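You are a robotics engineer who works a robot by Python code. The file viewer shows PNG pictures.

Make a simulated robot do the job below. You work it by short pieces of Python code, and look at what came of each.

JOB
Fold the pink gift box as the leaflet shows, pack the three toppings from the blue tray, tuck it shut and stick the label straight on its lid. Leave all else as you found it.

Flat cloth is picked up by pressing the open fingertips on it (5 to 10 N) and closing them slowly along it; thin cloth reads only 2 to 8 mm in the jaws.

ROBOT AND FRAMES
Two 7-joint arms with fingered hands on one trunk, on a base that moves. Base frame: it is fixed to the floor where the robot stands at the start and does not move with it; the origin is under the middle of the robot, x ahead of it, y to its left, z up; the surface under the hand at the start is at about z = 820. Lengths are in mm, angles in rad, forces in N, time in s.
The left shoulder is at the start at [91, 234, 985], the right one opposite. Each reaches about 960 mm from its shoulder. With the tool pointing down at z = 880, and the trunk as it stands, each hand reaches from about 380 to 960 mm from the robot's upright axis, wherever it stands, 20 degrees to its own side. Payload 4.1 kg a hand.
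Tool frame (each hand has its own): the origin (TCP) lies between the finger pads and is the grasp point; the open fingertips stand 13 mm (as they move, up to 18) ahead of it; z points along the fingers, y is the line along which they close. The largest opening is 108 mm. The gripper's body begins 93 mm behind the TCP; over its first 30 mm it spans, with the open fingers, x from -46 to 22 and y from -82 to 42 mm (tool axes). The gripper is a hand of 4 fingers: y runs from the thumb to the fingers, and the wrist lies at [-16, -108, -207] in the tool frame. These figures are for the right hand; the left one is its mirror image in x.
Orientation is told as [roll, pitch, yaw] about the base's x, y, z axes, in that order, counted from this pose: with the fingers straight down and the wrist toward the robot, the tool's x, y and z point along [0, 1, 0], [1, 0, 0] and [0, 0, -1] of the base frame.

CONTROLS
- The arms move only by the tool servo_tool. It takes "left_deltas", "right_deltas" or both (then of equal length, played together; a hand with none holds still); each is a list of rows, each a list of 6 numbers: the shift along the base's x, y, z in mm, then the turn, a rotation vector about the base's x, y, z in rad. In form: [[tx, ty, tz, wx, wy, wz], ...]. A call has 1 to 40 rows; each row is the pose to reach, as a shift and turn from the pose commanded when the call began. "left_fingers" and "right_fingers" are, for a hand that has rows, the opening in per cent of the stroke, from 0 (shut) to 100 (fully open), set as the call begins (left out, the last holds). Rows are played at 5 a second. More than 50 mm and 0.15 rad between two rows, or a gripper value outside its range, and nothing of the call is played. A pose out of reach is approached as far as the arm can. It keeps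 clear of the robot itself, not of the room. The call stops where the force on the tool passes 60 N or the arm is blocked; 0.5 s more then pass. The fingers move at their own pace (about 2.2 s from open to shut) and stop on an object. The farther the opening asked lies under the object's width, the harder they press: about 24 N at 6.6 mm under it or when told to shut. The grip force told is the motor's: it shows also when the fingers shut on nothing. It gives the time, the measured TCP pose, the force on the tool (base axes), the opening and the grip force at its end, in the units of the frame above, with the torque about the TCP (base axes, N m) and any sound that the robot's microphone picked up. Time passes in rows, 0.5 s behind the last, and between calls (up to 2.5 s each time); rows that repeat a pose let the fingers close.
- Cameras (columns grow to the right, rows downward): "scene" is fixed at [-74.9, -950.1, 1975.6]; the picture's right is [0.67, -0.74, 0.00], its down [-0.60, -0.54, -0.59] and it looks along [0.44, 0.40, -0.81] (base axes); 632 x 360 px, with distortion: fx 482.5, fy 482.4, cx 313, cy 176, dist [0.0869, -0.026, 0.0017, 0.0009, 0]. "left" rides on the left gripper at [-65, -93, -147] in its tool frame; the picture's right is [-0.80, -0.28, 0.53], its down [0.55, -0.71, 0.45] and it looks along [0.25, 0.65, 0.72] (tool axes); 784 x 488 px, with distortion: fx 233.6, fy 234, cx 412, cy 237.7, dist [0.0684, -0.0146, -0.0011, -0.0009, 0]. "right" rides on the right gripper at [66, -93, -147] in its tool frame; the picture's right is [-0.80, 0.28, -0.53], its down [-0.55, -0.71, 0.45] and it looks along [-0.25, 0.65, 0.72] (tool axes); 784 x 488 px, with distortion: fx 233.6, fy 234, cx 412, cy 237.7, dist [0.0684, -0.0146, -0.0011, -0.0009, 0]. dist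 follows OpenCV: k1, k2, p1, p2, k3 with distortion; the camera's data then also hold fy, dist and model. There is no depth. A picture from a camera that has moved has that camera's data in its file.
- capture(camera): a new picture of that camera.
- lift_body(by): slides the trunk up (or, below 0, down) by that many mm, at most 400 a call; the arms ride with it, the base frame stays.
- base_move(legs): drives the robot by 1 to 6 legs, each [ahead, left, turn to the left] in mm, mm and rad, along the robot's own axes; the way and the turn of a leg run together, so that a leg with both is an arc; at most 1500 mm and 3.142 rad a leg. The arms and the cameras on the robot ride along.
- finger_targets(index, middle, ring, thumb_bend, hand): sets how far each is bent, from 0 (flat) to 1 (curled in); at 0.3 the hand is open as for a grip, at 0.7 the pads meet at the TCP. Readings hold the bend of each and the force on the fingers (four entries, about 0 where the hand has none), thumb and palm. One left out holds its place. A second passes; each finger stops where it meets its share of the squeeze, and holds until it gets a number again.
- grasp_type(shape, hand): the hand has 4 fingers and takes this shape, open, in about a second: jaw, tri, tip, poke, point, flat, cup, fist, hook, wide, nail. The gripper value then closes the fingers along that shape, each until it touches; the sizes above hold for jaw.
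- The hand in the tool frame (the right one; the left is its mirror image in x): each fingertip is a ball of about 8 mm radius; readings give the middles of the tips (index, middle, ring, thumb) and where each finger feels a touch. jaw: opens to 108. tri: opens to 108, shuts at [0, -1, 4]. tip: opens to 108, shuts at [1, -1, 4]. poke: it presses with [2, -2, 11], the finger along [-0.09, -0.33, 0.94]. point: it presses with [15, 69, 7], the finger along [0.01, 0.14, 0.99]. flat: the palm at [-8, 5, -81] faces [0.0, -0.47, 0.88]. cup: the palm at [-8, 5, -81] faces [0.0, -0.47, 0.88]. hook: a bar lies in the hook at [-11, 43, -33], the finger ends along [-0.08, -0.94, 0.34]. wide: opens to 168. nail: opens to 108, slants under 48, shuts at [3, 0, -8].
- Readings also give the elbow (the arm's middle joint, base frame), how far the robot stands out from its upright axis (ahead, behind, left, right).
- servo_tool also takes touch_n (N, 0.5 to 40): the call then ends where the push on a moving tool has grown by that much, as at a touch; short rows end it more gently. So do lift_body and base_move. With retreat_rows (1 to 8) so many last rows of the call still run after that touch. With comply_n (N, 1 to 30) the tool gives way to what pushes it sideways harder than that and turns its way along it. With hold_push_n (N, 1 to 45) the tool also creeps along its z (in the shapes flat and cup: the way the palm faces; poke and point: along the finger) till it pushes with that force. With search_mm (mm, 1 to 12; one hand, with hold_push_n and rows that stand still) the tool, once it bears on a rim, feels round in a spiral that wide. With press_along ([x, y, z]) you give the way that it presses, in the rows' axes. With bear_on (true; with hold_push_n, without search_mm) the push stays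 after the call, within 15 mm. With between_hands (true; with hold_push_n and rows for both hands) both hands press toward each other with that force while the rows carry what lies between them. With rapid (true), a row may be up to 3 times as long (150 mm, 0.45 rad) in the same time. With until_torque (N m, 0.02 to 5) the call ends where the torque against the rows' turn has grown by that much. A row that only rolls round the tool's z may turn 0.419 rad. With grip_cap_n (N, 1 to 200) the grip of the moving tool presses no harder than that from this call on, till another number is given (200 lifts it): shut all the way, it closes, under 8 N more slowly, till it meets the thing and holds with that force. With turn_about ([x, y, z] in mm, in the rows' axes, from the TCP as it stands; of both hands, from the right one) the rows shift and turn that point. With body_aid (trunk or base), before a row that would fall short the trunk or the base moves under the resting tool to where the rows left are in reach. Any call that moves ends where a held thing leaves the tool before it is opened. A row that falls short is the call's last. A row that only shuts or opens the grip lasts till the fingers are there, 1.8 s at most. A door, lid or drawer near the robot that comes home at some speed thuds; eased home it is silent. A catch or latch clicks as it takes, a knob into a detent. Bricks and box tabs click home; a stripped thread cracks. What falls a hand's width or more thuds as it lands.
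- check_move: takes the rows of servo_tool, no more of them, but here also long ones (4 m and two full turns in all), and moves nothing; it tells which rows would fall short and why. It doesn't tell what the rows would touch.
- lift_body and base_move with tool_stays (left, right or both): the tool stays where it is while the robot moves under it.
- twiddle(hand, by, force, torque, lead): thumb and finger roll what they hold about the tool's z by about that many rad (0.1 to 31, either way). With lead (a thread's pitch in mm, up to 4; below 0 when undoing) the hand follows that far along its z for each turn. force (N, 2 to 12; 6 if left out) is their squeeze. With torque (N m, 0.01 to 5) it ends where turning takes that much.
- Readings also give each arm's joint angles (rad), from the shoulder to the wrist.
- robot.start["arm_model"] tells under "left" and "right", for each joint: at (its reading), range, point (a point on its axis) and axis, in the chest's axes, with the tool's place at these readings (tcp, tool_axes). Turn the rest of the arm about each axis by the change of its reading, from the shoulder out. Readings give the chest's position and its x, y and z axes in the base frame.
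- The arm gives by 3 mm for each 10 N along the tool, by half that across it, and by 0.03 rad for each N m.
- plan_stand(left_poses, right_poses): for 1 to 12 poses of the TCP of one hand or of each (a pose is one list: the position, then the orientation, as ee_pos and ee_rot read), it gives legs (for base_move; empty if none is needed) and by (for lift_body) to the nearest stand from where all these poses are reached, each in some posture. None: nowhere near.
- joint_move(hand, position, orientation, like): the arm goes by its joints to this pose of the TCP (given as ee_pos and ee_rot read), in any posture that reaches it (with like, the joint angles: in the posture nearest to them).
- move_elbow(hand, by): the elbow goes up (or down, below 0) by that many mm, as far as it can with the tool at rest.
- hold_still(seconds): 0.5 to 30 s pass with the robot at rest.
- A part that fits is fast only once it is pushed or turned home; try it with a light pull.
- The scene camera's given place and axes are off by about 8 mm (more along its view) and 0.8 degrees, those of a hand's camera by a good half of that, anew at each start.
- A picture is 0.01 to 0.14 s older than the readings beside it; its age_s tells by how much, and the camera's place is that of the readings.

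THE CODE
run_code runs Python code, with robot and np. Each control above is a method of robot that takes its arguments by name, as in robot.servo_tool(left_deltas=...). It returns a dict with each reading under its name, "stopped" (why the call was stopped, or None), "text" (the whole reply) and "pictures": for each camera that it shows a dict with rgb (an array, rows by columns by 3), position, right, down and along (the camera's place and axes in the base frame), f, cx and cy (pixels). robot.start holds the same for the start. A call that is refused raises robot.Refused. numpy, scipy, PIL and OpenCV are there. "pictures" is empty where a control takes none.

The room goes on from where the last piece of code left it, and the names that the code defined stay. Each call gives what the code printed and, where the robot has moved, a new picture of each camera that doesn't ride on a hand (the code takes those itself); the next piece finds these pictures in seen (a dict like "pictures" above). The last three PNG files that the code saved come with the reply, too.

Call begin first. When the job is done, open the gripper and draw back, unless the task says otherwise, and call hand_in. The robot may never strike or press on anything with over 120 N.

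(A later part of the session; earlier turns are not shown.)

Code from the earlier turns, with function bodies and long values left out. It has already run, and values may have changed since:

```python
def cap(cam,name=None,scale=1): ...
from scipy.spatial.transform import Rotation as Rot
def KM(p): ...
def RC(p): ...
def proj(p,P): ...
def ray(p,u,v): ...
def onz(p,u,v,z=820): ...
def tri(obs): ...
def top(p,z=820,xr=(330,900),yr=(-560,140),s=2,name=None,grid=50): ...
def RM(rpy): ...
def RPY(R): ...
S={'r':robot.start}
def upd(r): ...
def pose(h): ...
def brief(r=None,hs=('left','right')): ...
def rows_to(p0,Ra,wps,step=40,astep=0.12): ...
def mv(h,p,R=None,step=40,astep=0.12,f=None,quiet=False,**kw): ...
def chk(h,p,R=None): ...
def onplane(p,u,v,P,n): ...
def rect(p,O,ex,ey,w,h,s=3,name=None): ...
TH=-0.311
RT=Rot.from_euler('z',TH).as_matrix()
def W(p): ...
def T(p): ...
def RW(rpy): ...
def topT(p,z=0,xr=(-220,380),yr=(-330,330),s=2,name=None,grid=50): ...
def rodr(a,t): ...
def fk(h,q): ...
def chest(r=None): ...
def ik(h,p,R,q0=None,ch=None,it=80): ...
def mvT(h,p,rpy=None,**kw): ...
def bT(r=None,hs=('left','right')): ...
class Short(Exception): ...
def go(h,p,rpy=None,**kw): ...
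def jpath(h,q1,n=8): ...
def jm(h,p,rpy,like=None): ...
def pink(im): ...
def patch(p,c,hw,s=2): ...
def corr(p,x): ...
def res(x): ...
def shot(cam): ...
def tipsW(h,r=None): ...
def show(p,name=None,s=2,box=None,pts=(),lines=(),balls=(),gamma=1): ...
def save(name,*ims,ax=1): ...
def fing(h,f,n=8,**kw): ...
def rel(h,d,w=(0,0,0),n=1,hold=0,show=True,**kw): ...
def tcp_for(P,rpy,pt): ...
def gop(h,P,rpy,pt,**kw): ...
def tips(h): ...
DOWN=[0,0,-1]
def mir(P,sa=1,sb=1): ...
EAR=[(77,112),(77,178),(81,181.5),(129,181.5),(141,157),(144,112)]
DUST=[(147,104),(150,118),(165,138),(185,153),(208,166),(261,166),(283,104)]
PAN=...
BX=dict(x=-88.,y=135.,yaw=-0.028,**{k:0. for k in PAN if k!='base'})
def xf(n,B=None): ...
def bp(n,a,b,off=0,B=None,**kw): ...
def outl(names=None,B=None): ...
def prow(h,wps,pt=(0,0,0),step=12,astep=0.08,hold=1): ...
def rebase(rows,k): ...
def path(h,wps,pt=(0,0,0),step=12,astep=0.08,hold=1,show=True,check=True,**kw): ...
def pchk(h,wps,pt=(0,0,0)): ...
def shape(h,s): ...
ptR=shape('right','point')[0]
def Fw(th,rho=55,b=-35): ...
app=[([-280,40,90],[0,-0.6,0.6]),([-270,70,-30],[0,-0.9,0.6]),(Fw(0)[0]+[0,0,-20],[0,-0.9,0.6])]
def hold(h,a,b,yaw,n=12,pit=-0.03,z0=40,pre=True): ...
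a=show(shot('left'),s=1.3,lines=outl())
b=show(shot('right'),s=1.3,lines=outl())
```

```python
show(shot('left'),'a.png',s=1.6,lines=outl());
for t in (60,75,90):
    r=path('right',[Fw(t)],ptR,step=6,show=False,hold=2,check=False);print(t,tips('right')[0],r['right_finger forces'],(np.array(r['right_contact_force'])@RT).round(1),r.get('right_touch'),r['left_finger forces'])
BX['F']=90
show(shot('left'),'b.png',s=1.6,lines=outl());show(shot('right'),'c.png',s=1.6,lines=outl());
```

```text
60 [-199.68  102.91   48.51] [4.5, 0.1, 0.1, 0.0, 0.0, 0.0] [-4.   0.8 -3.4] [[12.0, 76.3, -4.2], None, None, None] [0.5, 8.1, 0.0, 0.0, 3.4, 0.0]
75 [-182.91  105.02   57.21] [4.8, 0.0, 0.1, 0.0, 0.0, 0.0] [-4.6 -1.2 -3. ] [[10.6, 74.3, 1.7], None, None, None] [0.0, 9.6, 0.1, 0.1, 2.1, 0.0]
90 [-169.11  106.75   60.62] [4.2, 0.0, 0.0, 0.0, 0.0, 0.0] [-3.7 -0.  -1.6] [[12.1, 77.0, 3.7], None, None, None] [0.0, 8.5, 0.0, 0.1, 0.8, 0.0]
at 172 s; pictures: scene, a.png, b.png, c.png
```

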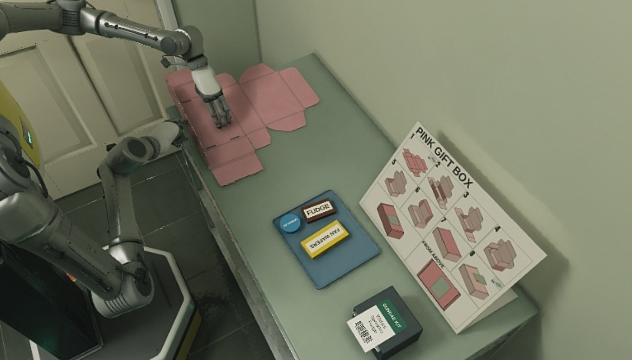

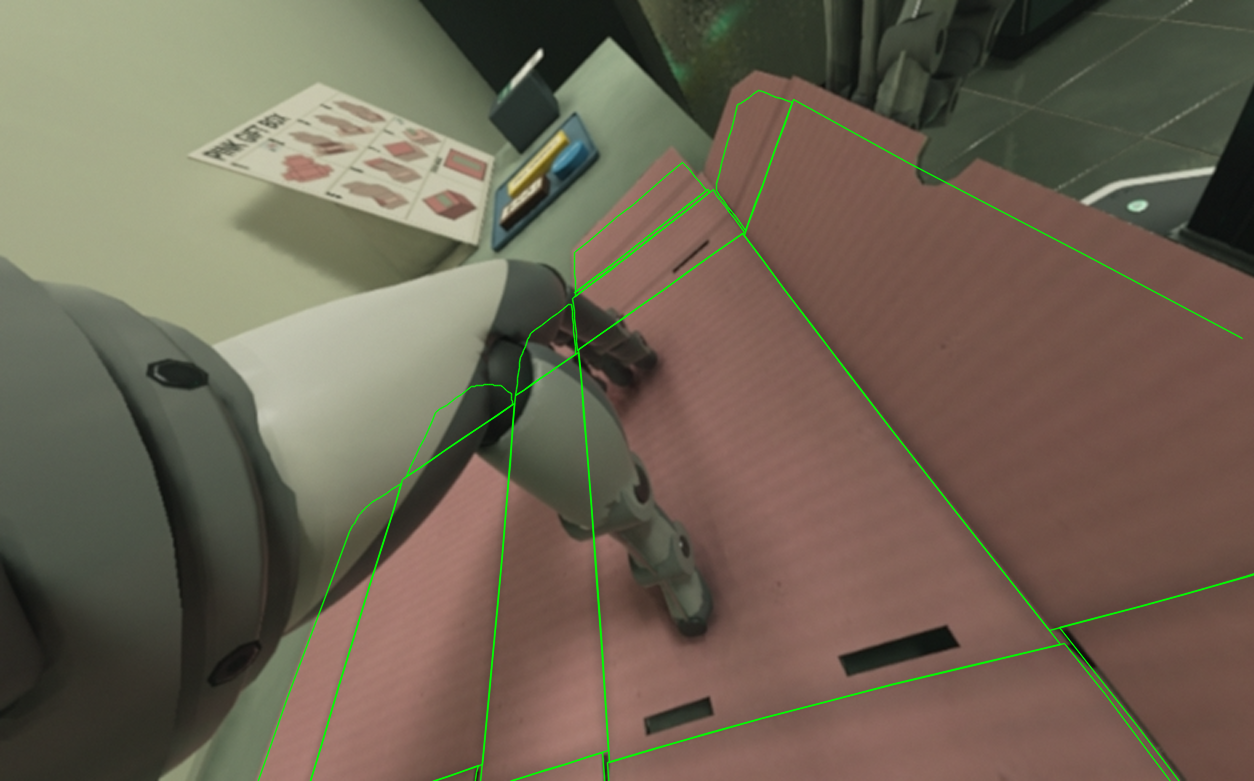

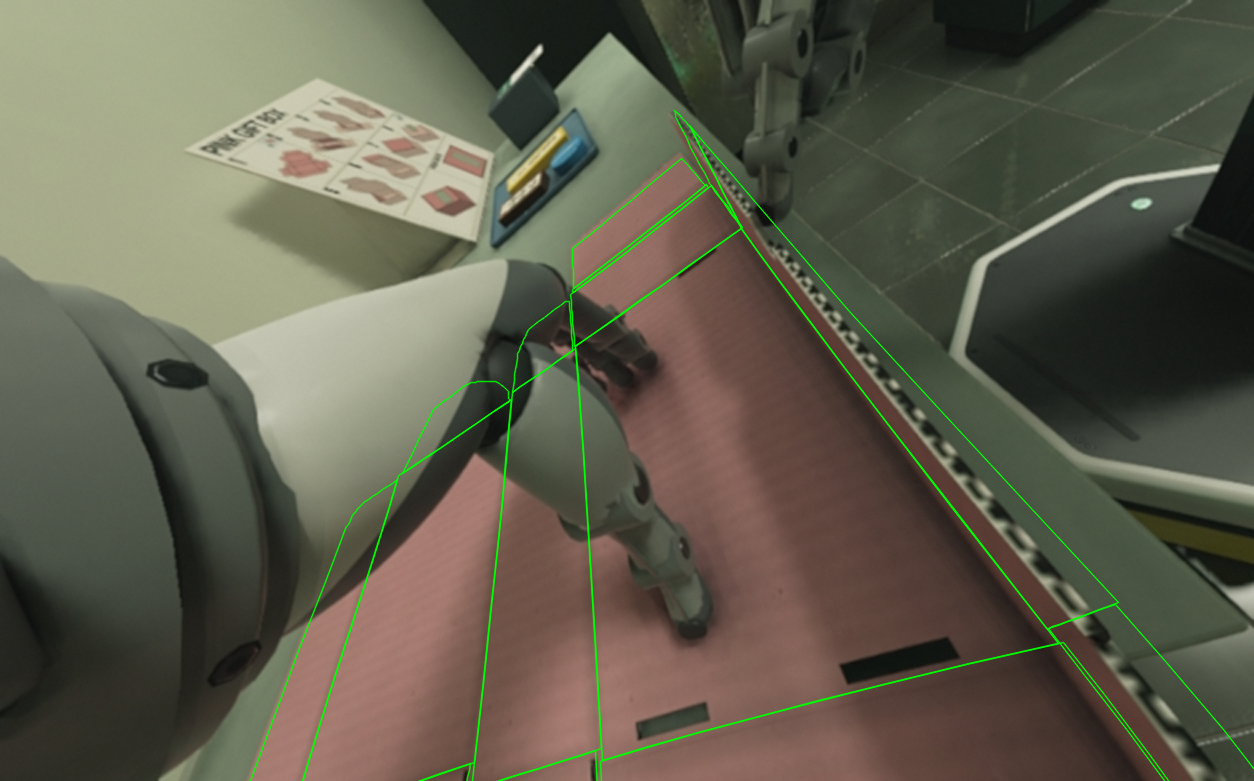

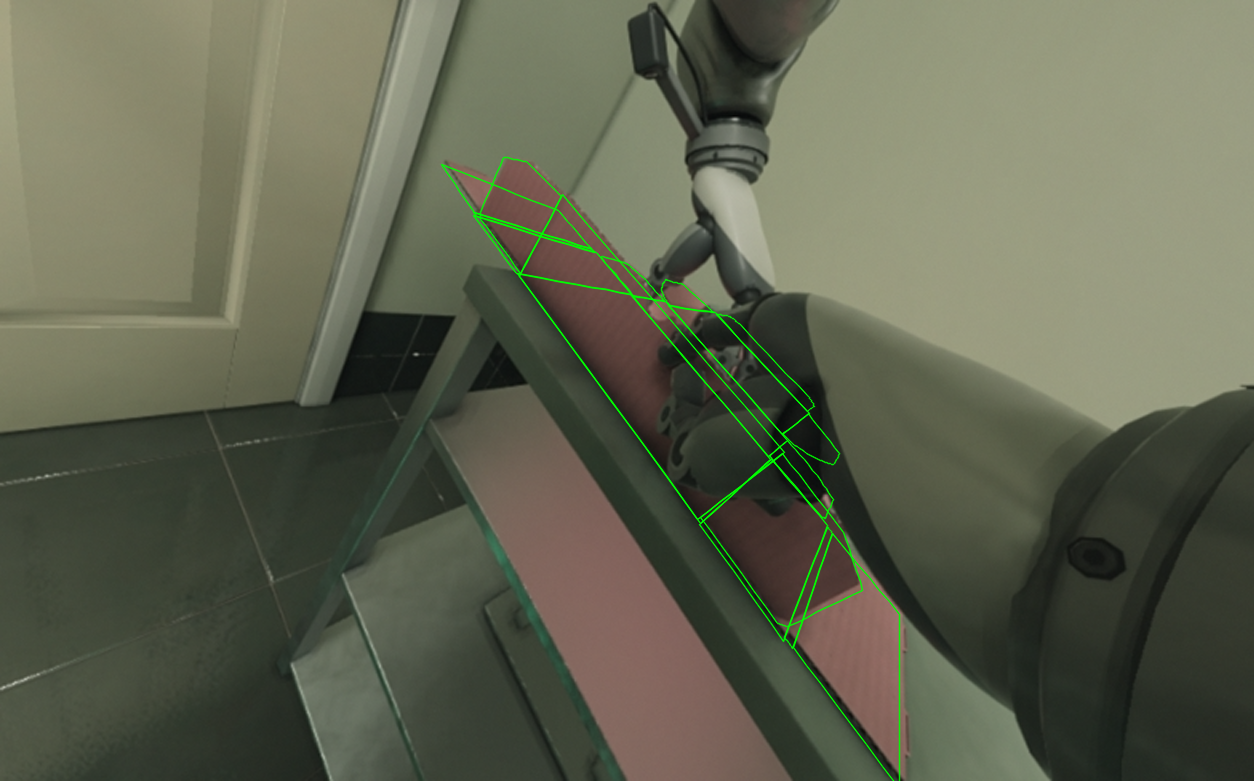

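```python
def edge_angle(p,u,v,n,a,b,rng=(20,170)):
    # angle of hinge n for which the edge through panel points a..b passes pixel (u,v)
    best=None
    for t in np.arange(*rng,0.25):
        P=W(np.linspace(bp(n,*a,**{n:t}),bp(n,*b,**{n:t}),60));d=np.linalg.norm(proj(p,P)-[u,v],axis=1).min()
        if best is None or d<best[0]:best=(d,t)
    return best
def fan(n,a,b,ts): return [W(np.array([bp(n,*a,**{n:t}),bp(n,*b,**{n:t})])) for t in ts]
p=shot('left');a=show(p,s=2,box=(380,30,784,488),lines=fan('F',(-145.5,-112),(-145.5,112),range(50,131,10)))
for t in (80,70,60,50):
    r=path('right',[(Fw(t)[0],None)],ptR,step=6,show=False,hold=2,check=False);print(t,tips('right')[0],r['right_finger forces'],(np.array(r['right_contact_force'])@RT).round(1))
p=shot('left');b=show(p,s=2,box=(380,30,784,488),lines=fan('F',(-145.5,-112),(-145.5,112),range(50,131,10)));save('a.png',a,b)
```

```text
80 [-177.57  104.82   62.22] [2.3, 0.0, 0.1, 0.0, 0.0, 0.1] [-2.   0.7  0.5]
70 [-187.16  103.75   51.96] [1.1, 0.0, 0.0, 0.1, 0.0, 0.0] [-0.4 -0.2 -0.3]
60 [-196.52  106.44   50.34] [0.6, 0.0, 0.0, 0.0, 0.1, 0.0] [ 0.4  0.4 -0.4]
50 [-205.15  106.75   40.64] [0.0, 0.0, 0.1, 0.0, 0.0, 0.1] [ 0.5  0.3 -0.4]
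at 176 s; pictures: scene, a.png
```

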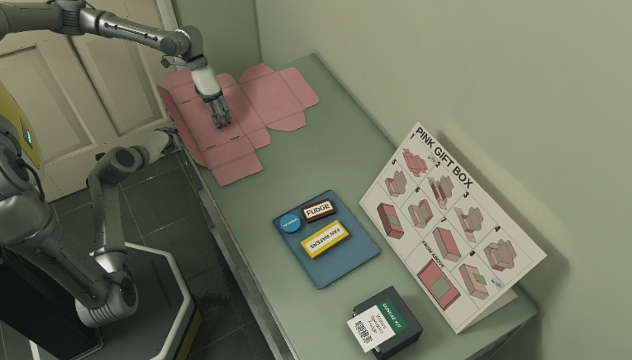

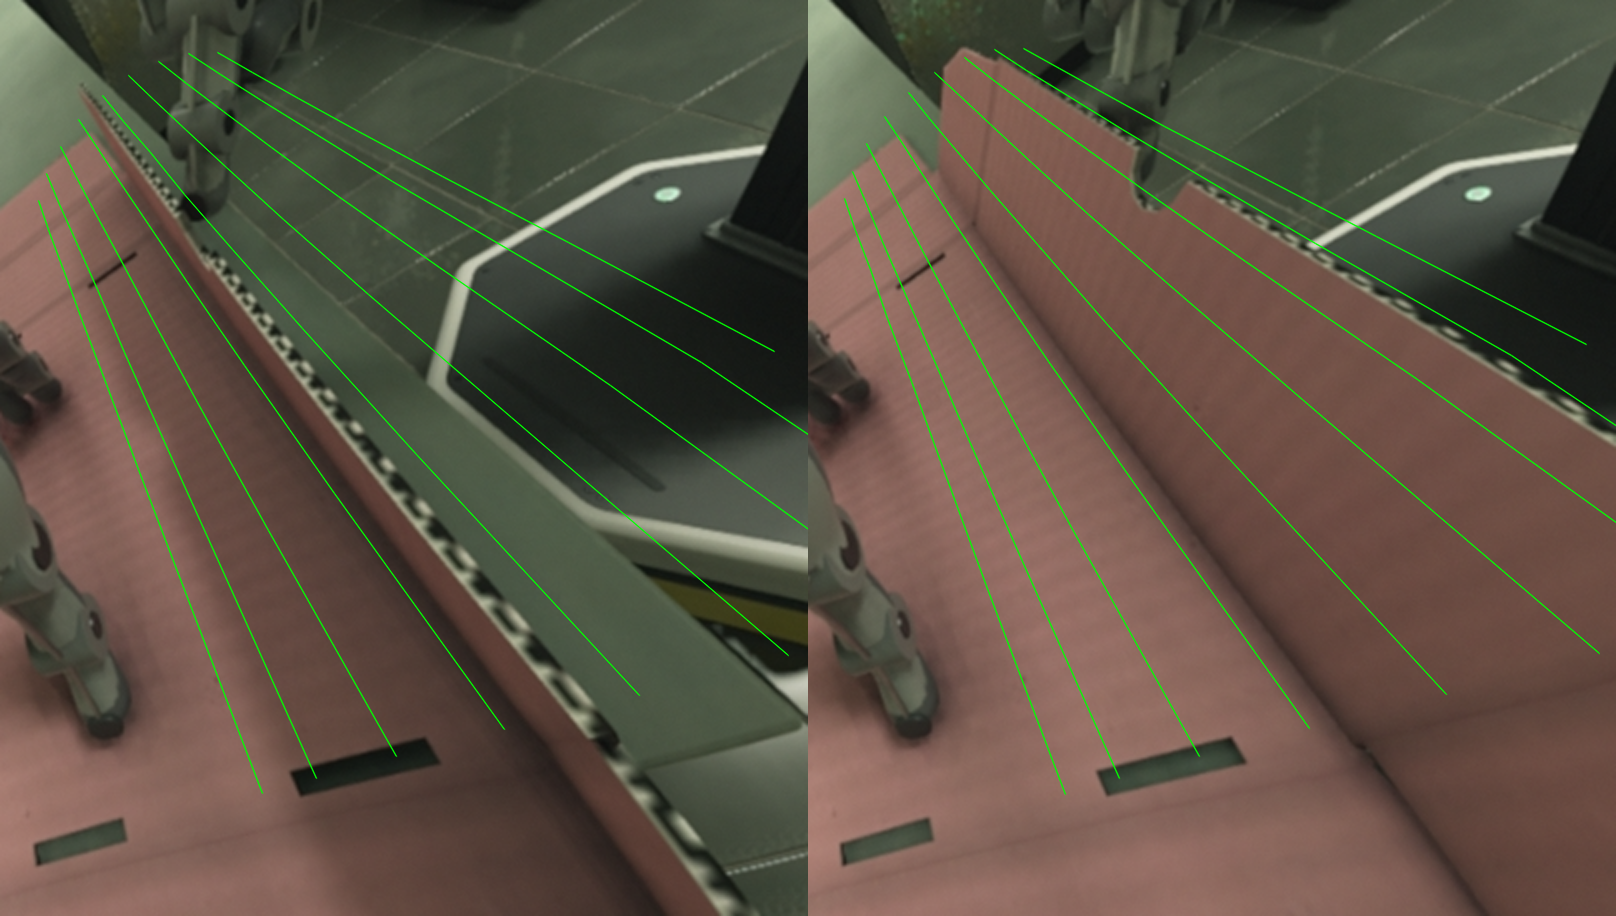

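```python
def st(h='right'):
    r=S['r'];print(tips(h)[0],r[h+'_finger forces'],(np.array(r[h+'_contact_force'])@RT).round(1),r.get(h+'_touch'))
path('right',[Fw(t,50) for t in (60,75,90,100,110,121)],ptR,step=6,show=False,hold=3,check=False);st()
p=shot('left');a=show(p,s=2,box=(380,30,784,488),lines=fan('F',(-145.5,-112),(-145.5,112),range(70,141,10)))
path('right',[Fw(t,50) for t in (110,100,90,80,70)],ptR,step=6,show=False,hold=3,check=False);st()
p=shot('left');b=show(p,s=2,box=(380,30,784,488),lines=fan('F',(-145.5,-112),(-145.5,112),range(70,141,10)));save('a.png',a,b)
```

```text
[-140.75  104.95   56.42] [4.7, 0.1, 0.1, 0.0, 0.0, 0.0] [-3.9  1.1 -0.4] [[11.6, 77.9, 4.1], None, None, None]
[-188.25  102.74   48.38] [0.0, 0.0, 0.1, 0.0, 0.1, 0.0] [ 0.   0.2 -0.2] None
at 183 s; pictures: scene, a.png
```

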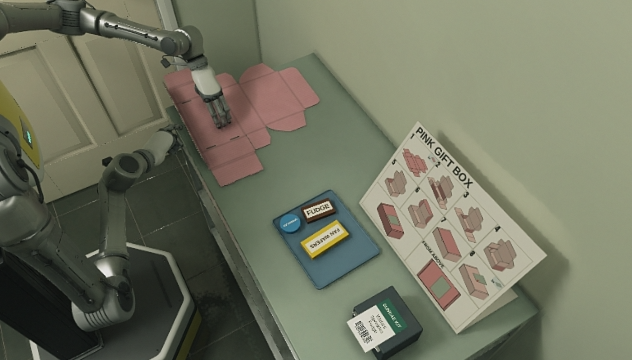

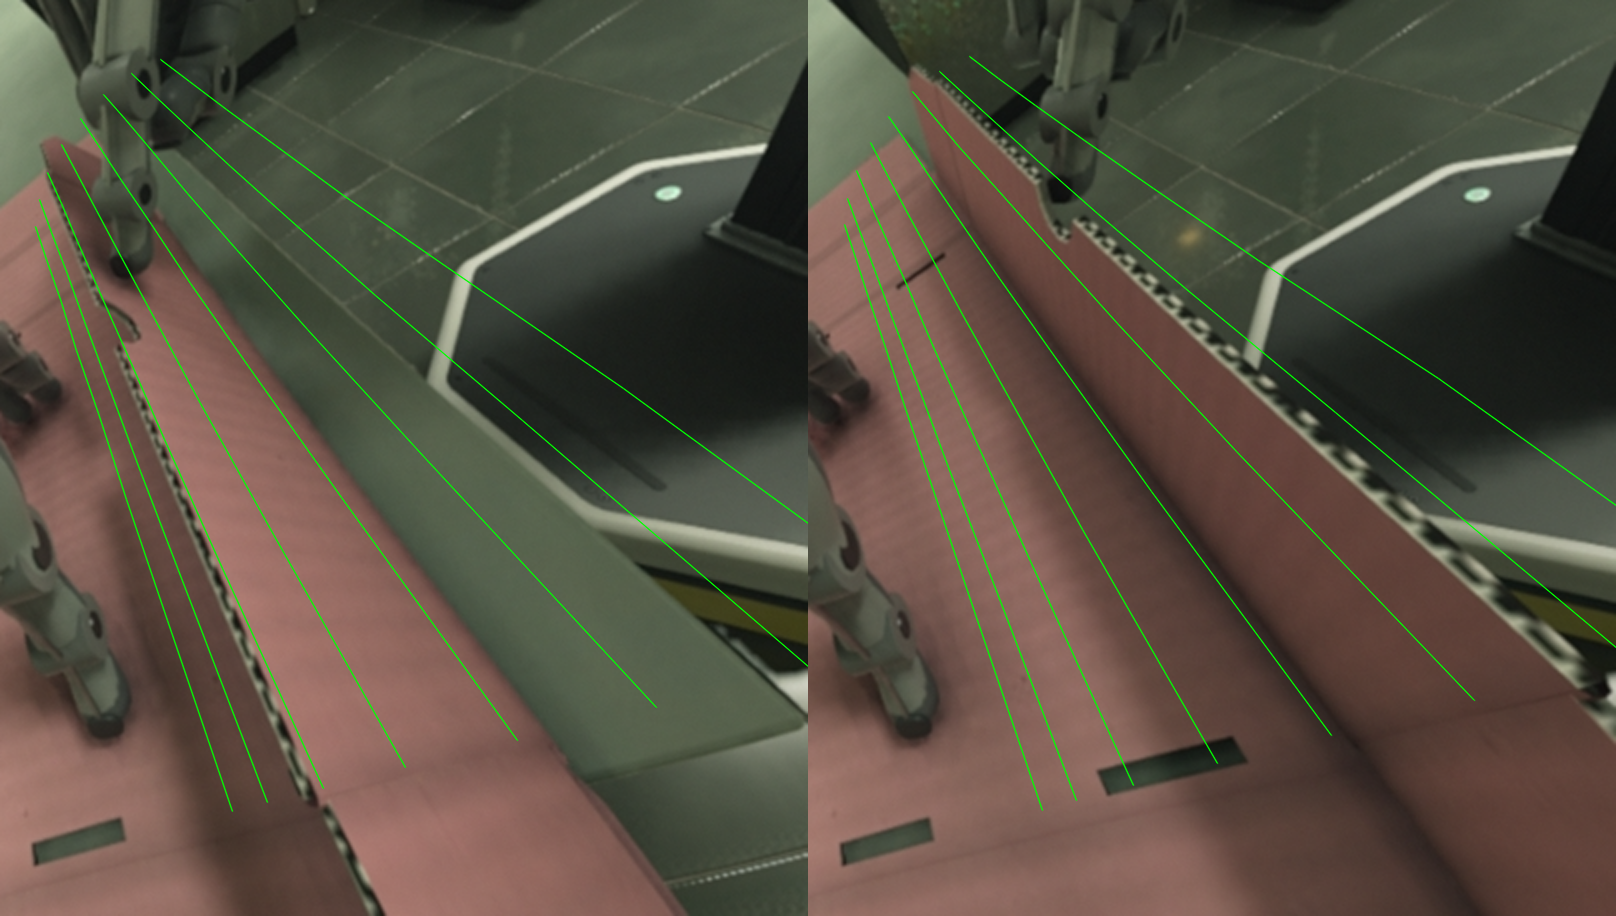

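```python
path('right',[Fw(t,50) for t in (80,90,100,110,121,133.5)],ptR,step=6,show=False,hold=3,check=False);st()
p=shot('left');a=show(p,s=2,box=(380,30,784,488),lines=fan('F',(-145.5,-112),(-145.5,112),range(70,141,10)))
path('right',[Fw(t,50) for t in (120,110,100,90,80,70)],ptR,step=6,show=False,hold=3,check=False);st()
p=shot('left');b=show(p,s=2,box=(380,30,784,488),lines=fan('F',(-145.5,-112),(-145.5,112),range(70,141,10)));save('a.png',a,b)
```

```text
[-133.65  105.7    51.66] [4.0, 0.1, 0.1, 0.1, 0.0, 0.1] [-4.  -0.4  1.3] [[12.0, 76.5, 5.3], None, None, None]
[-185.21  104.36   46.61] [0.0, 0.0, 0.1, 0.0, 0.0, 0.0] [ 0.3 -0.1 -0.6] None
at 189 s; pictures: scene, a.png
```

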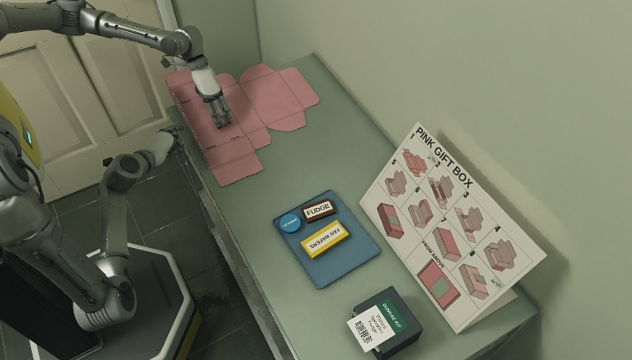

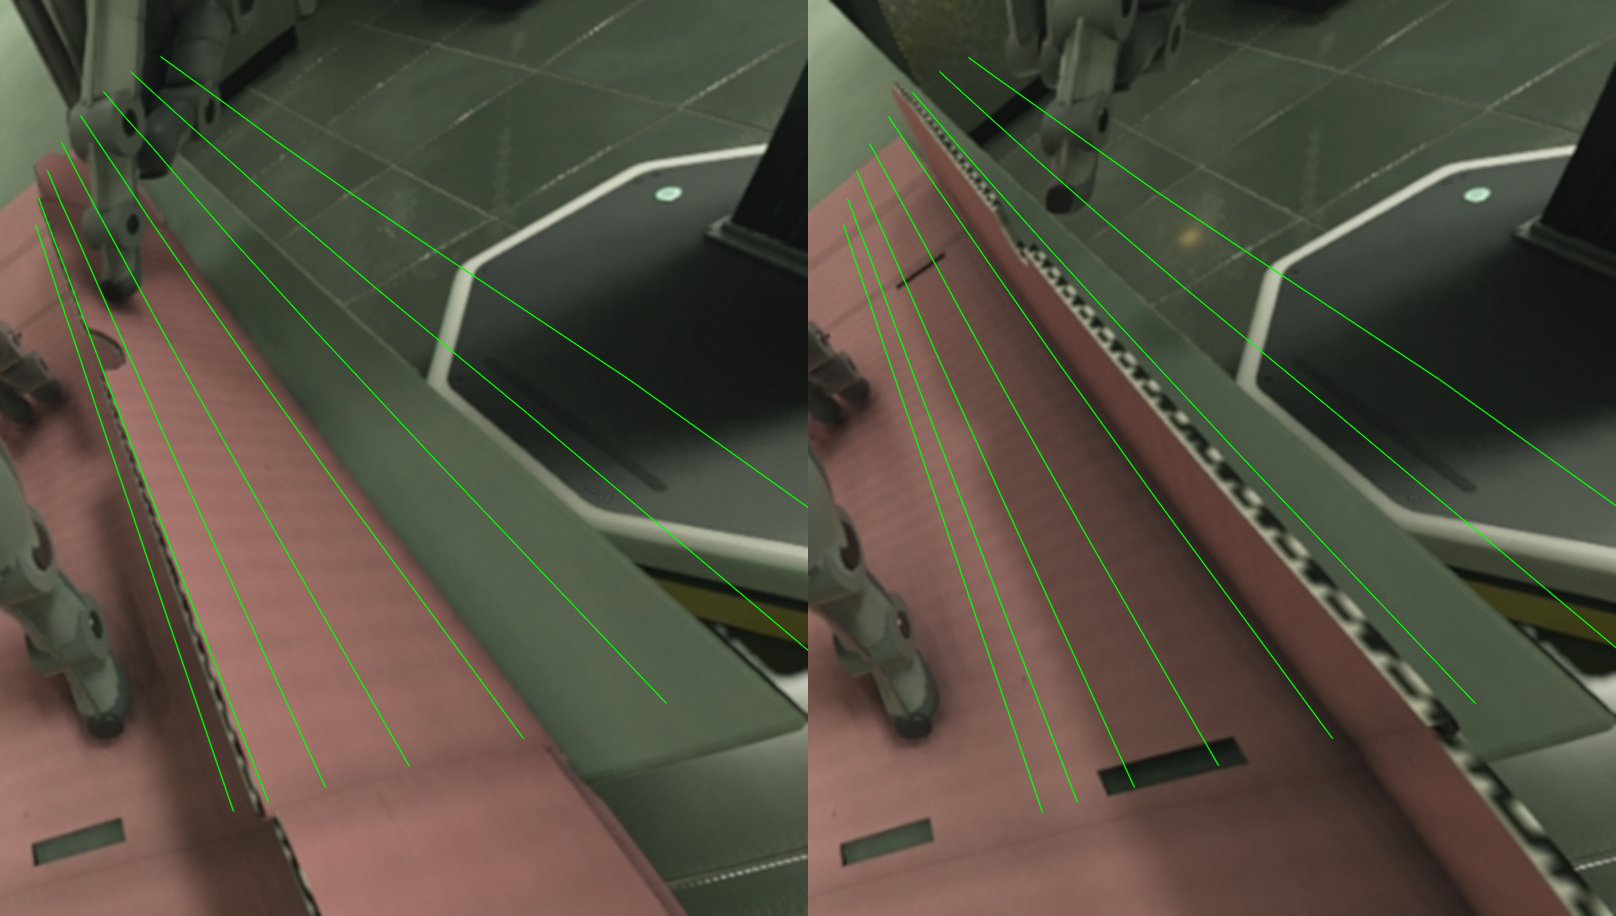

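```python
BX['F']=92
path('right',[([-215,80,110],[0,-0.3,0.6])],ptR,step=25)
rel('left',[0,0,15],n=2,show=False)
path('left',[([-73,150,120],None),([-40,400,130],[0,-0.2,-1.5])],step=35)
shape('left','flat')
r=upd(robot.finger_targets(hand='left',index=0,middle=1,ring=1,thumb_bend=0.9));r=upd(robot.hold_still(seconds=1));print(r['left_fingertips'])
ptL=np.array(r['left_fingertips'][0])
p=shot('right');show(p,'a.png',lines=outl(),balls=tipsW('left'))
def Bw(th,rho,b,pit,yaw,off=-9.5): return (bp('B',74+rho,b,off,B=None,**{'B':th}) if False else bp('B',74+rho,b,off,dict(BX,B=th)),[0,pit,yaw])
appL=[([70,340,60],[0,-0.5,-1.6]),([85,320,-30],[0,-0.75,-1.6]),(Bw(0,98,132,0,0)[0]+[0,0,-16],[0,-0.75,-1.6])]
liftL=[Bw(0,98,132,-0.75,-1.6),Bw(12,98,130,-0.75,-1.6),Bw(25,95,115,-0.75,-1.65),Bw(35,85,95,-0.75,-1.7),Bw(50,65,90,-0.75,-1.75),Bw(65,60,90,-0.7,-1.75),Bw(80,58,90,-0.6,-1.75)]
pchk('left',appL+liftL,ptL)
q=None
for P,rpy in appL+liftL:
    q,e_,pts=ik('left',W(tcp_for(P,rpy,ptL)),RW(rpy),q0=q);print(P.round() if hasattr(P,'round') else P,round(e_,3),T(pts)[[3,5]].round().tolist(),q)
```

```text
t 190.6 right [-257.    33.9   93.9] [0.001, -0.296, 0.599] F [-1.2  0.4 -0.6] w 0.1 gf 0.1 ff [0.1, 0.0, 0.0, 0.0, 0.0, 0.0] 
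t 194.4 left [-40.2 401.7 130.3] [-0.008, -0.201, -1.494] F [0.3 0.7 0.2] w 104.0 gf 0.1 ff [0.0, 0.1, 0.0, 0.1, 0.0, 0.0] 
[[-12.6, 106.2, -29.9], [12.4, 22.0, 6.3], [31.0, 15.5, 1.7], [-9.1, 27.7, -21.1]]
left hand would fall short: row 2, 3, 4, 5, 6, 7, 8, 9, 10, 11, 12, 13, 14, 15, 16, 17 (row 2: the arm is stretched; short by 11.0 mm and 0.017 rad; the last pose is in reach with the trunk moved by -200.0 mm; with body_aid the robot looks for a place from which the rows are in reach)
left fingertips at the last pose, as now bent (base frame): [[603.0, 51.0, 878.0], [649.0, 83.0, 801.0], [670.0, 80.0, 801.0], [636.0, 102.0, 826.0]]
[70, 340, 60] 0.374 [[-267.0, 413.0, 310.0], [10.0, 569.0, 179.0]] [ 0.97  0.63 -0.09  0.16  1.53 -1.79 -2.07]
[85, 320, -30] 0.619 [[-293.0, 394.0, 258.0], [-36.0, 541.0, 82.0]] [ 0.84  0.55  0.12  0.16  1.53 -1.8  -2.14]
[ 88. 262. -24.] 0.546 [[-283.0, 370.0, 253.0], [-18.0, 494.0, 73.0]] [ 0.86  0.49  0.12  0.16  1.54 -1.75 -2.12]
[ 88. 262.  -8.] 0.52 [[-280.0, 371.0, 257.0], [-13.0, 497.0, 82.0]] [ 0.88  0.49  0.12  0.16  1.54 -1.76 -2.11]
[ 87. 260.  13.] 0.484 [[-276.0, 372.0, 263.0], [-6.0, 499.0, 93.0]] [ 0.89  0.5   0.13  0.16  1.54 -1.77 -2.09]
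[ 79. 245.  33.] 0.447 [[-269.0, 368.0, 270.0], [7.0, 491.0, 105.0]] [ 0.92  0.49  0.1   0.16  1.53 -1.81 -2.08]
[ 64. 226.  42.] 0.406 [[-264.0, 361.0, 271.0], [16.0, 476.0, 108.0]] [ 0.93  0.47  0.08  0.16  1.53 -1.83 -2.08]
[ 38. 222.  45.] 0.366 [[-265.0, 360.0, 270.0], [15.0, 474.0, 105.0]] [ 0.93  0.47  0.05  0.16  1.53 -1.87 -2.11]
[ 22. 222.  52.] 0.301 [[-263.0, 362.0, 273.0], [18.0, 476.0, 112.0]] [ 0.94  0.47  0.01  0.16  1.53 -1.86 -2.11]
[  8. 222.  57.] 0.216 [[-258.0, 364.0, 282.0], [27.0, 477.0, 126.0]] [ 0.96  0.48 -0.08  0.16  1.54 -1.83 -2.11]
at 198 s; pictures: scene, a.png
```

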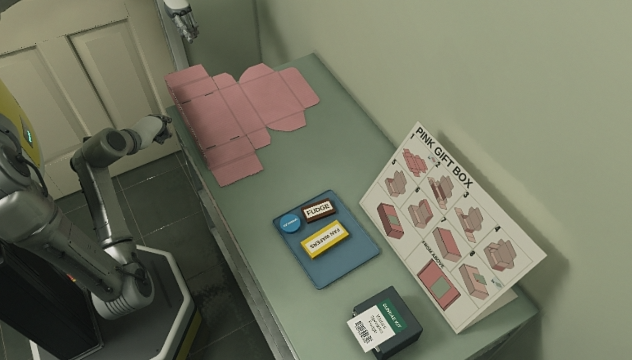

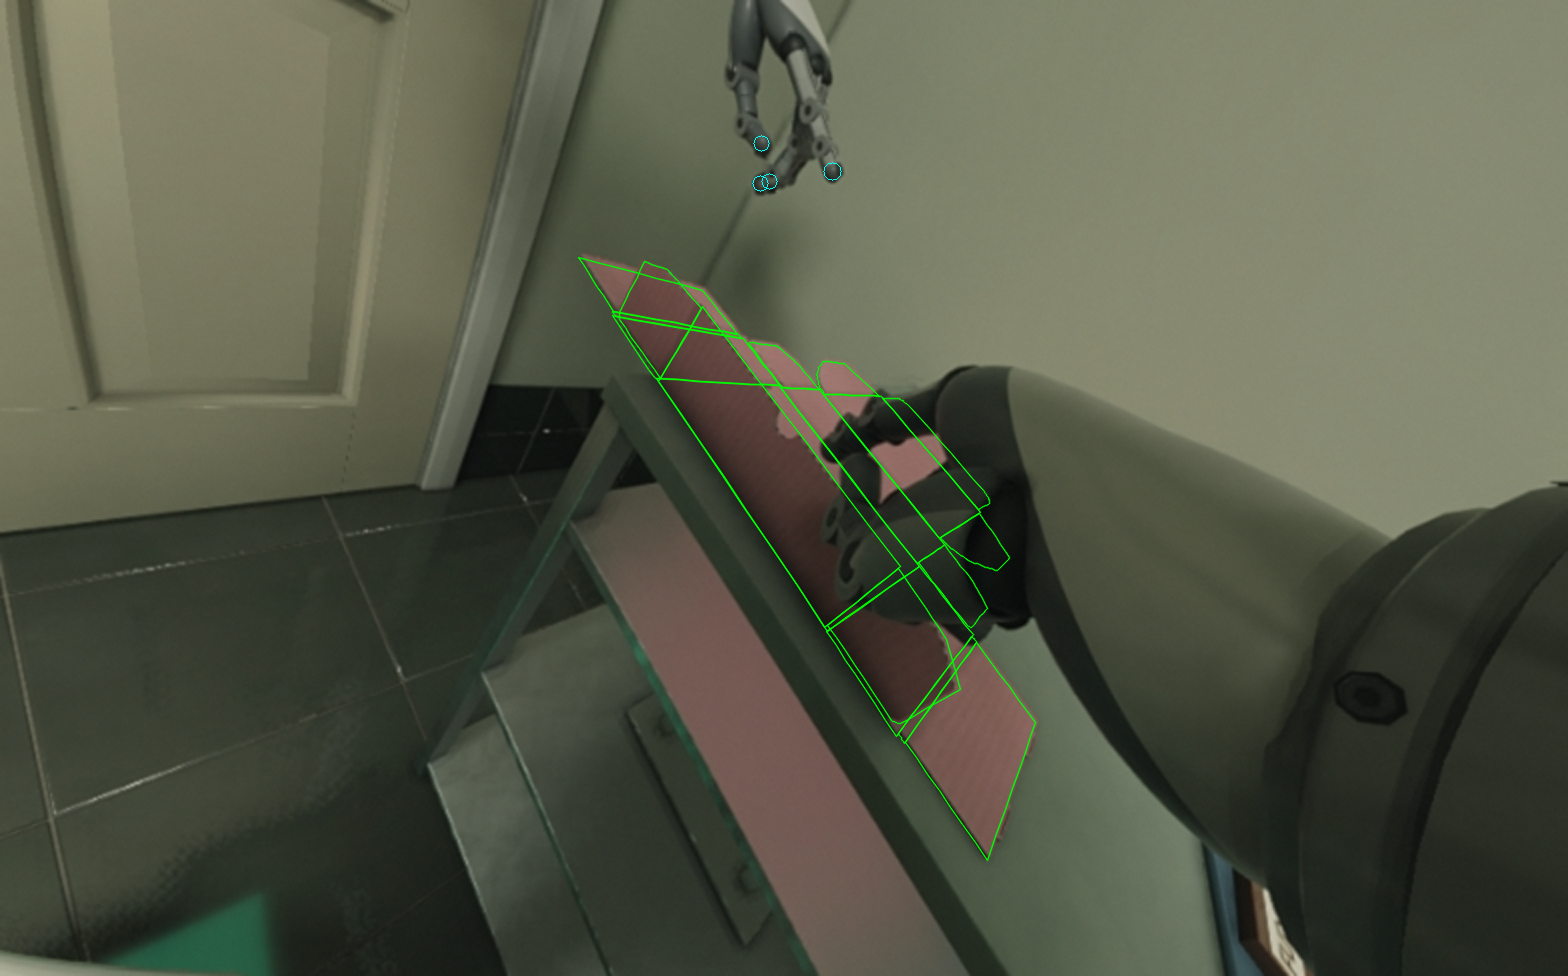

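```python
r=upd(robot.hold_still(seconds=1.5));print(r['left_fingertips'],r['left_bend'],r['left_finger forces'])
c,C=chest();print(T(c))
def ikseq(h,wps,pt,d=(0,0,0),q=None,dyaw=0):
    c,C=chest();out=[];C=Rot.from_euler('z',dyaw).as_matrix()@C
    for P,rpy in wps:
        R=RW(rpy) if np.ndim(rpy)==1 else RT@rpy
        q,e_,pts=ik(h,W(P)-R@np.array(pt,float),R,q0=q,ch=(c+RT@np.array(d,float),C));out.append((e_,T(pts)[3],T(pts)[5],q.copy()))
    return out
def summ(o):
    return 'err %.3f'%max(x[0] for x in o)+' elbow '+str(np.min([x[1] for x in o],0).round())+str(np.max([x[1] for x in o],0).round())+' q4 %.2f..%.2f q6 %.2f'%(min(x[3][3] for x in o),max(x[3][3] for x in o),min(x[3][5] for x in o))
holdR=[([-98,155,110],[0,0,1.4]),([-98,155,13],[0,0,1.4]),([-190,175,110],[0,0,0.4]),([-190,175,13],[0,0,0.4])]
for d in [(60,100,-150),(100,100,-100),(100,100,-200),(100,140,-150),(100,60,-200)]:
    print(d,'L',summ(ikseq('left',appL+liftL,ptL,d)));print('      R',summ(ikseq('right',holdR,(0,0,0),d)))
```

```text
[[-12.6, 106.2, -29.9], [10.6, -22.0, -31.2], [24.7, -27.2, -33.4], [-9.8, 29.3, -22.1]] [0.0, 0.86, 0.86, 0.94] [0.0, 0.0, 0.1, 0.1, 0.1, 0.1]
[-636.92  -11.87  476.7 ]
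(60, 100, -150) L err 0.143 elbow [-224.  313.  114.][-110.  555.  287.] q4 0.05..0.87 q6 -1.99
      R err 0.001 elbow [-203. -263.  111.][-131. -166.  205.] q4 2.14..2.49 q6 -1.98
(100, 100, -100) L err 0.129 elbow [-255.  426.   75.][-132.  573.  209.] q4 0.40..1.35 q6 -1.89
      R err 0.016 elbow [-190. -274.  135.][-105. -155.  221.] q4 2.18..2.49 q6 -1.99
(100, 100, -200) L err 0.001 elbow [-241.  517.   75.][-180.  607.  141.] q4 0.63..1.52 q6 -1.70
      R err 0.095 elbow [-193. -208.    9.][ -69. -124.  238.] q4 2.28..2.49 q6 -1.99
(100, 140, -150) L err 0.292 elbow [-232.  405.  138.][-95. 628. 201.] q4 0.05..1.25 q6 -1.91
      R err 0.163 elbow [-213. -238.   65.][ -90. -126.  207.] q4 2.30..2.49 q6 -1.99
(100, 60, -200) L err 0.014 elbow [-242.  412.   -3.][-149.  569.  151.] q4 0.40..1.50 q6 -1.99
      R err 0.001 elbow [-159. -243.   45.][ -69. -142.  252.] q4 2.22..2.49 q6 -1.97
at 200 s; pictures: scene
```

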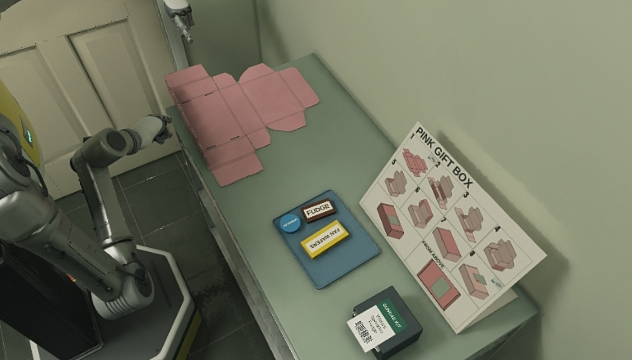

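```python
qL=np.array([0.6,0.6,-0.6,1.5,0.8,-1.0,-0.5]);qR=np.array([0.5,0.7,-0.5,2.2,0.6,-1.5,0.5])
for d,dy in [((60,150,-150),-0.4),((60,220,-150),-0.5),((90,200,-120),-0.5),((90,260,-120),-0.7),((60,260,-160),-0.7),((90,150,-150),-0.35)]:
    print(d,dy,'L',summ(ikseq('left',appL+liftL,ptL,d,qL,dy)));print('      R',summ(ikseq('right',holdR,(0,0,0),d,qR,dy)))
```

```text
(60, 150, -150) -0.4 L err 0.000 elbow [-234.  532.   88.][-180.  627.  167.] q4 0.79..1.61 q6 -1.65
      R err 0.001 elbow [-328. -215.   64.][-264. -146.  162.] q4 1.87..2.30 q6 -1.99
(60, 220, -150) -0.5 L err 0.000 elbow [-224.  588.   73.][-191.  685.  163.] q4 1.07..1.74 q6 -1.46
      R err 0.001 elbow [-386. -192.   52.][-303. -133.  172.] q4 1.85..2.36 q6 -1.94
(90, 200, -120) -0.5 L err 0.000 elbow [-221.  579.   95.][-185.  677.  189.] q4 1.06..1.76 q6 -1.48
      R err 0.001 elbow [-386. -205.   52.][-287. -124.  174.] q4 1.91..2.37 q6 -1.97
(90, 260, -120) -0.7 L err 0.000 elbow [-208.  620.   95.][-171.  715.  200.] q4 1.24..1.87 q6 -1.35
      R err 0.001 elbow [-446. -168.   67.][-341. -125.  196.] q4 1.77..2.35 q6 -1.82
(60, 260, -160) -0.7 L err 0.000 elbow [-216.  620.   69.][-179.  710.  170.] q4 1.25..1.85 q6 -1.36
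      R err 0.001 elbow [-433. -157.   64.][-347. -135.  189.] q4 1.69..2.30 q6 -1.80
(90, 150, -150) -0.35 L err 0.001 elbow [-231.  552.   78.][-190.  643.  162.] q4 0.97..1.70 q6 -1.58
      R err 0.001 elbow [-271. -225.   95.][-222. -168.  146.] q4 2.01..2.43 q6 -1.98
at 200 s; pictures: none, as the robot has not moved
```

```python
r=upd(robot.base_move(legs=[[0,60,-0.0]],tool_stays='both'));bT(r)
r=upd(robot.base_move(legs=[[0,0,-0.38]],tool_stays='both'));bT(r)
def base_to(a,b,dyaw=None,**kw):
    x,y,hd=S['r']['robot x, y, heading'];d=W([a,b,0])[:2]-[x,y]
    leg=[float(np.cos(hd)*d[0]+np.sin(hd)*d[1]),float(-np.sin(hd)*d[0]+np.cos(hd)*d[1]),0.]
    legs=[leg] if np.linalg.norm(d)>3 else []
    if dyaw is not None and abs(TH+dyaw-hd)>0.01: legs.append([0,0,float(TH+dyaw-hd)])
    r=upd(robot.base_move(legs=legs,**kw));bT(r);x,y,hd=r['robot x, y, heading'];print('base',T([x,y,0])[:2],hd-TH);return r
base_to(-577,118,tool_stays='both')
r=upd(robot.lift_body(by=-160,tool_stays='both'));bT(r)
for h in('left','right'):print(h,r[h+'_joint angles'],T(r[h+'_elbow']))
pchk('left',appL+liftL,ptL)
```

```text
t 202.2 left [-39.7 400.4 128.9] [-0.008, -0.201, -1.494] F [ 0.7  0.2 -0.4] w 61.7 gf 0.1 ff [0.0, 0.0, 0.0, 0.0, 0.0, 0.0] 
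t 202.2 right [-258.5   35.5   95.5] [0.001, -0.296, 0.599] F [ 0.  -0.4  0.2] w 0.1 gf 0.1 ff [0.0, 0.0, 0.1, 0.1, 0.1, 0.1] 
t 206.1 left [-41.1 404.5 129.9] [-0.007, -0.205, -1.486] F [0.4 0.3 0.4] w 62.9 gf 0.0 ff [0.1, 0.0, 0.0, 0.0, 0.0, 0.0] 
t 206.1 right [-258.5   37.4   96. ] [0.002, -0.295, 0.6] F [ 0.2 -0.   0.1] w 0.1 gf 0.2 ff [0.1, 0.0, 0.0, 0.0, 0.1, 0.1] 
t 208.9 left [-42.2 402.9 130.3] [-0.007, -0.205, -1.486] F [ 0.7 -0.7 -0.2] w 62.9 gf 0.0 ff [0.0, 0.1, 0.0, 0.0, 0.1, 0.1] 
t 208.9 right [-258.8   36.2   95.9] [0.002, -0.295, 0.601] F [-1.3  1.3  0. ] w 0.1 gf 0.1 ff [0.1, 0.0, 0.1, 0.0, 0.0, 0.0] 
base [-575.51  114.06] -0.36800000000000005
t 210.0 left [-41.8 403.2 130.5] [-0.007, -0.205, -1.486] F [-0.1  0.2 -0.1] w 62.9 gf 0.0 ff [0.0, 0.1, 0.0, 0.0, 0.0, 0.0] 
t 210.0 right [-258.6   36.2   96.4] [0.002, -0.295, 0.601] F [ 0.3 -1.3  0.6] w 0.1 gf 0.0 ff [0.1, 0.0, 0.0, 0.1, 0.0, 0.0] 
left [-0.494, 1.717, 0.056, 1.988, 2.529, -0.716, -1.436] [-293.29  670.31  504.2 ]
right [0.291, 0.56, -1.34, 2.506, -0.124, -1.196, 0.648] [-545.31 -336.09  130.8 ]
left hand would fall short: row 6, 7, 8, 9, 10, 11 (row 6: the arm is stretched; short by 33.0 mm and 0.07 rad; another posture of the arm reaches the last pose; with body_aid the robot looks for a place from which the rows are in reach)
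left fingertips at the last pose, as now bent (base frame): [[605.0, 54.0, 877.0], [679.0, 142.0, 838.0], [696.0, 139.0, 842.0], [636.0, 105.0, 826.0]]
at 210 s; pictures: scene
```

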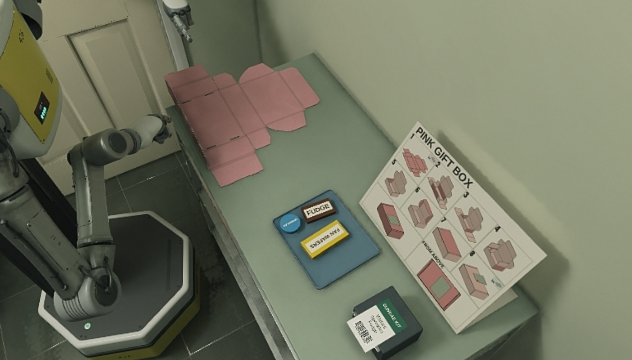

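```python
def el(h): return T(S['r'][h+'_elbow']).round()
for P,rpy in [([0,370,140],[0,-0.15,-1.42]),([60,340,150],[0,-0.1,-1.35]),([120,320,150],[0,-0.05,-1.28]),([170,300,150],[0,0,-1.2])]:
    path('left',[(P,rpy)],step=20,show=False);print(el('left'),S['r']['left_joint angles'])
    if el('left')[1]>680:break
q,e_,pts=ik('left',*pose('left'),q0=[0.9,0.7,-0.6,1.2,1.2,-1.4,-0.5]);print(q,e_,T(pts)[3]);jpath('left',q)
```

```text
[-269.  661.  490.] [-0.136, 1.693, -0.211, 2.04, 2.265, -0.658, -1.089]
[-231.  648.  440.] [0.199, 1.546, -0.398, 1.967, 1.972, -0.77, -0.763]
[-191.  617.  411.] [0.428, 1.429, -0.532, 1.847, 1.801, -0.869, -0.59]
[-149.  582.  386.] [0.593, 1.309, -0.611, 1.71, 1.667, -0.96, -0.468]
[ 0.44  1.06 -0.22  1.69  1.44 -1.27 -0.48] 5.117748663679998e-05 [-160.42  553.88  297.5 ]
0.0 [167. 299. 154.] [[-152.0, 584.0, 387.0], [142.0, 407.0, 360.0]]
0.14 [168. 294. 154.] [[-151.0, 580.0, 374.0], [143.0, 402.0, 361.0]]
0.29 [169. 291. 155.] [[-151.0, 576.0, 362.0], [144.0, 399.0, 361.0]]
0.43 [169. 290. 155.] [[-151.0, 571.0, 349.0], [145.0, 397.0, 362.0]]
0.57 [170. 290. 155.] [[-153.0, 567.0, 336.0], [145.0, 397.0, 362.0]]
0.71 [170. 291. 154.] [[-155.0, 563.0, 323.0], [145.0, 398.0, 361.0]]
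0.86 [170. 294. 153.] [[-157.0, 558.0, 310.0], [145.0, 401.0, 360.0]]
1.0 [169. 299. 151.] [[-160.0, 554.0, 298.0], [144.0, 406.0, 358.0]]
at 216 s; pictures: scene
```

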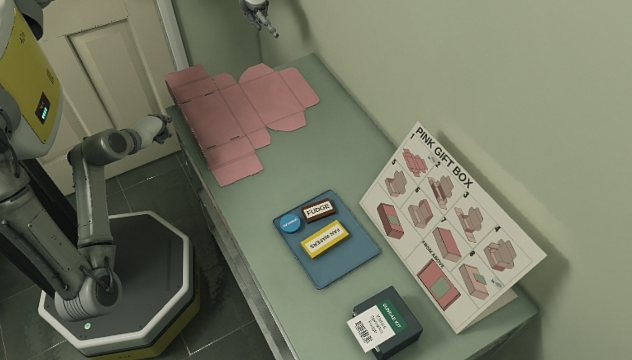

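```python
r=upd(robot.move_elbow(hand='left',by=-150));print(el('left'),r['left_joint angles'])
shape('right','jaw');fing('right',100,5)
path('right',[([-215,70,130],[0,-0.1,0.9]),([-100,140,120],[0,-0.03,1.35])],step=30,astep=0.12);print(el('right'),S['r']['right_joint angles'])
appL=[([90,320,110],[0,-0.4,-1.5]),([85,320,40],[0,-0.6,-1.6]),([85,315,-28],[0,-0.75,-1.6]),(Bw(0,98,132,0,0)[0]+[0,0,-16],[0,-0.75,-1.6])]
pchk('left',appL+liftL,ptL);print(summ(ikseq('left',appL+liftL,ptL)))
p=shot('right');show(p,'a.png',lines=outl(),balls=tipsW('left'));
```

```text
[-167.  508.  241.] [0.419, 0.846, 0.024, 1.693, 1.267, -1.506, -0.531]
t 222.0 right [-102.4  142.3  121.7] [0.0, -0.031, 1.35] F [0.  0.  0.4] w 104.3 gf 0.0 ff [0.1, 0.1, 0.0, 0.1, 0.1, 0.1] 
[-269. -275.  281.] [1.058, 0.284, -1.236, 1.941, 1.08, -1.066, 0.035]
left hand would fall short: row 7, 8, 9, 10, 11, 12 (row 7: the arm is stretched; short by 29.0 mm and 0.052 rad; another posture of the arm reaches the last pose; with body_aid the robot looks for a place from which the rows are in reach)
left fingertips at the last pose, as now bent (base frame): [[604.0, 53.0, 878.0], [678.0, 141.0, 839.0], [695.0, 138.0, 843.0], [635.0, 104.0, 827.0]]
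err 0.171 elbow [-242.  291.  174.][-50. 549. 316.] q4 0.05..1.35 q6 -1.99
at 222 s; pictures: scene, a.png
```

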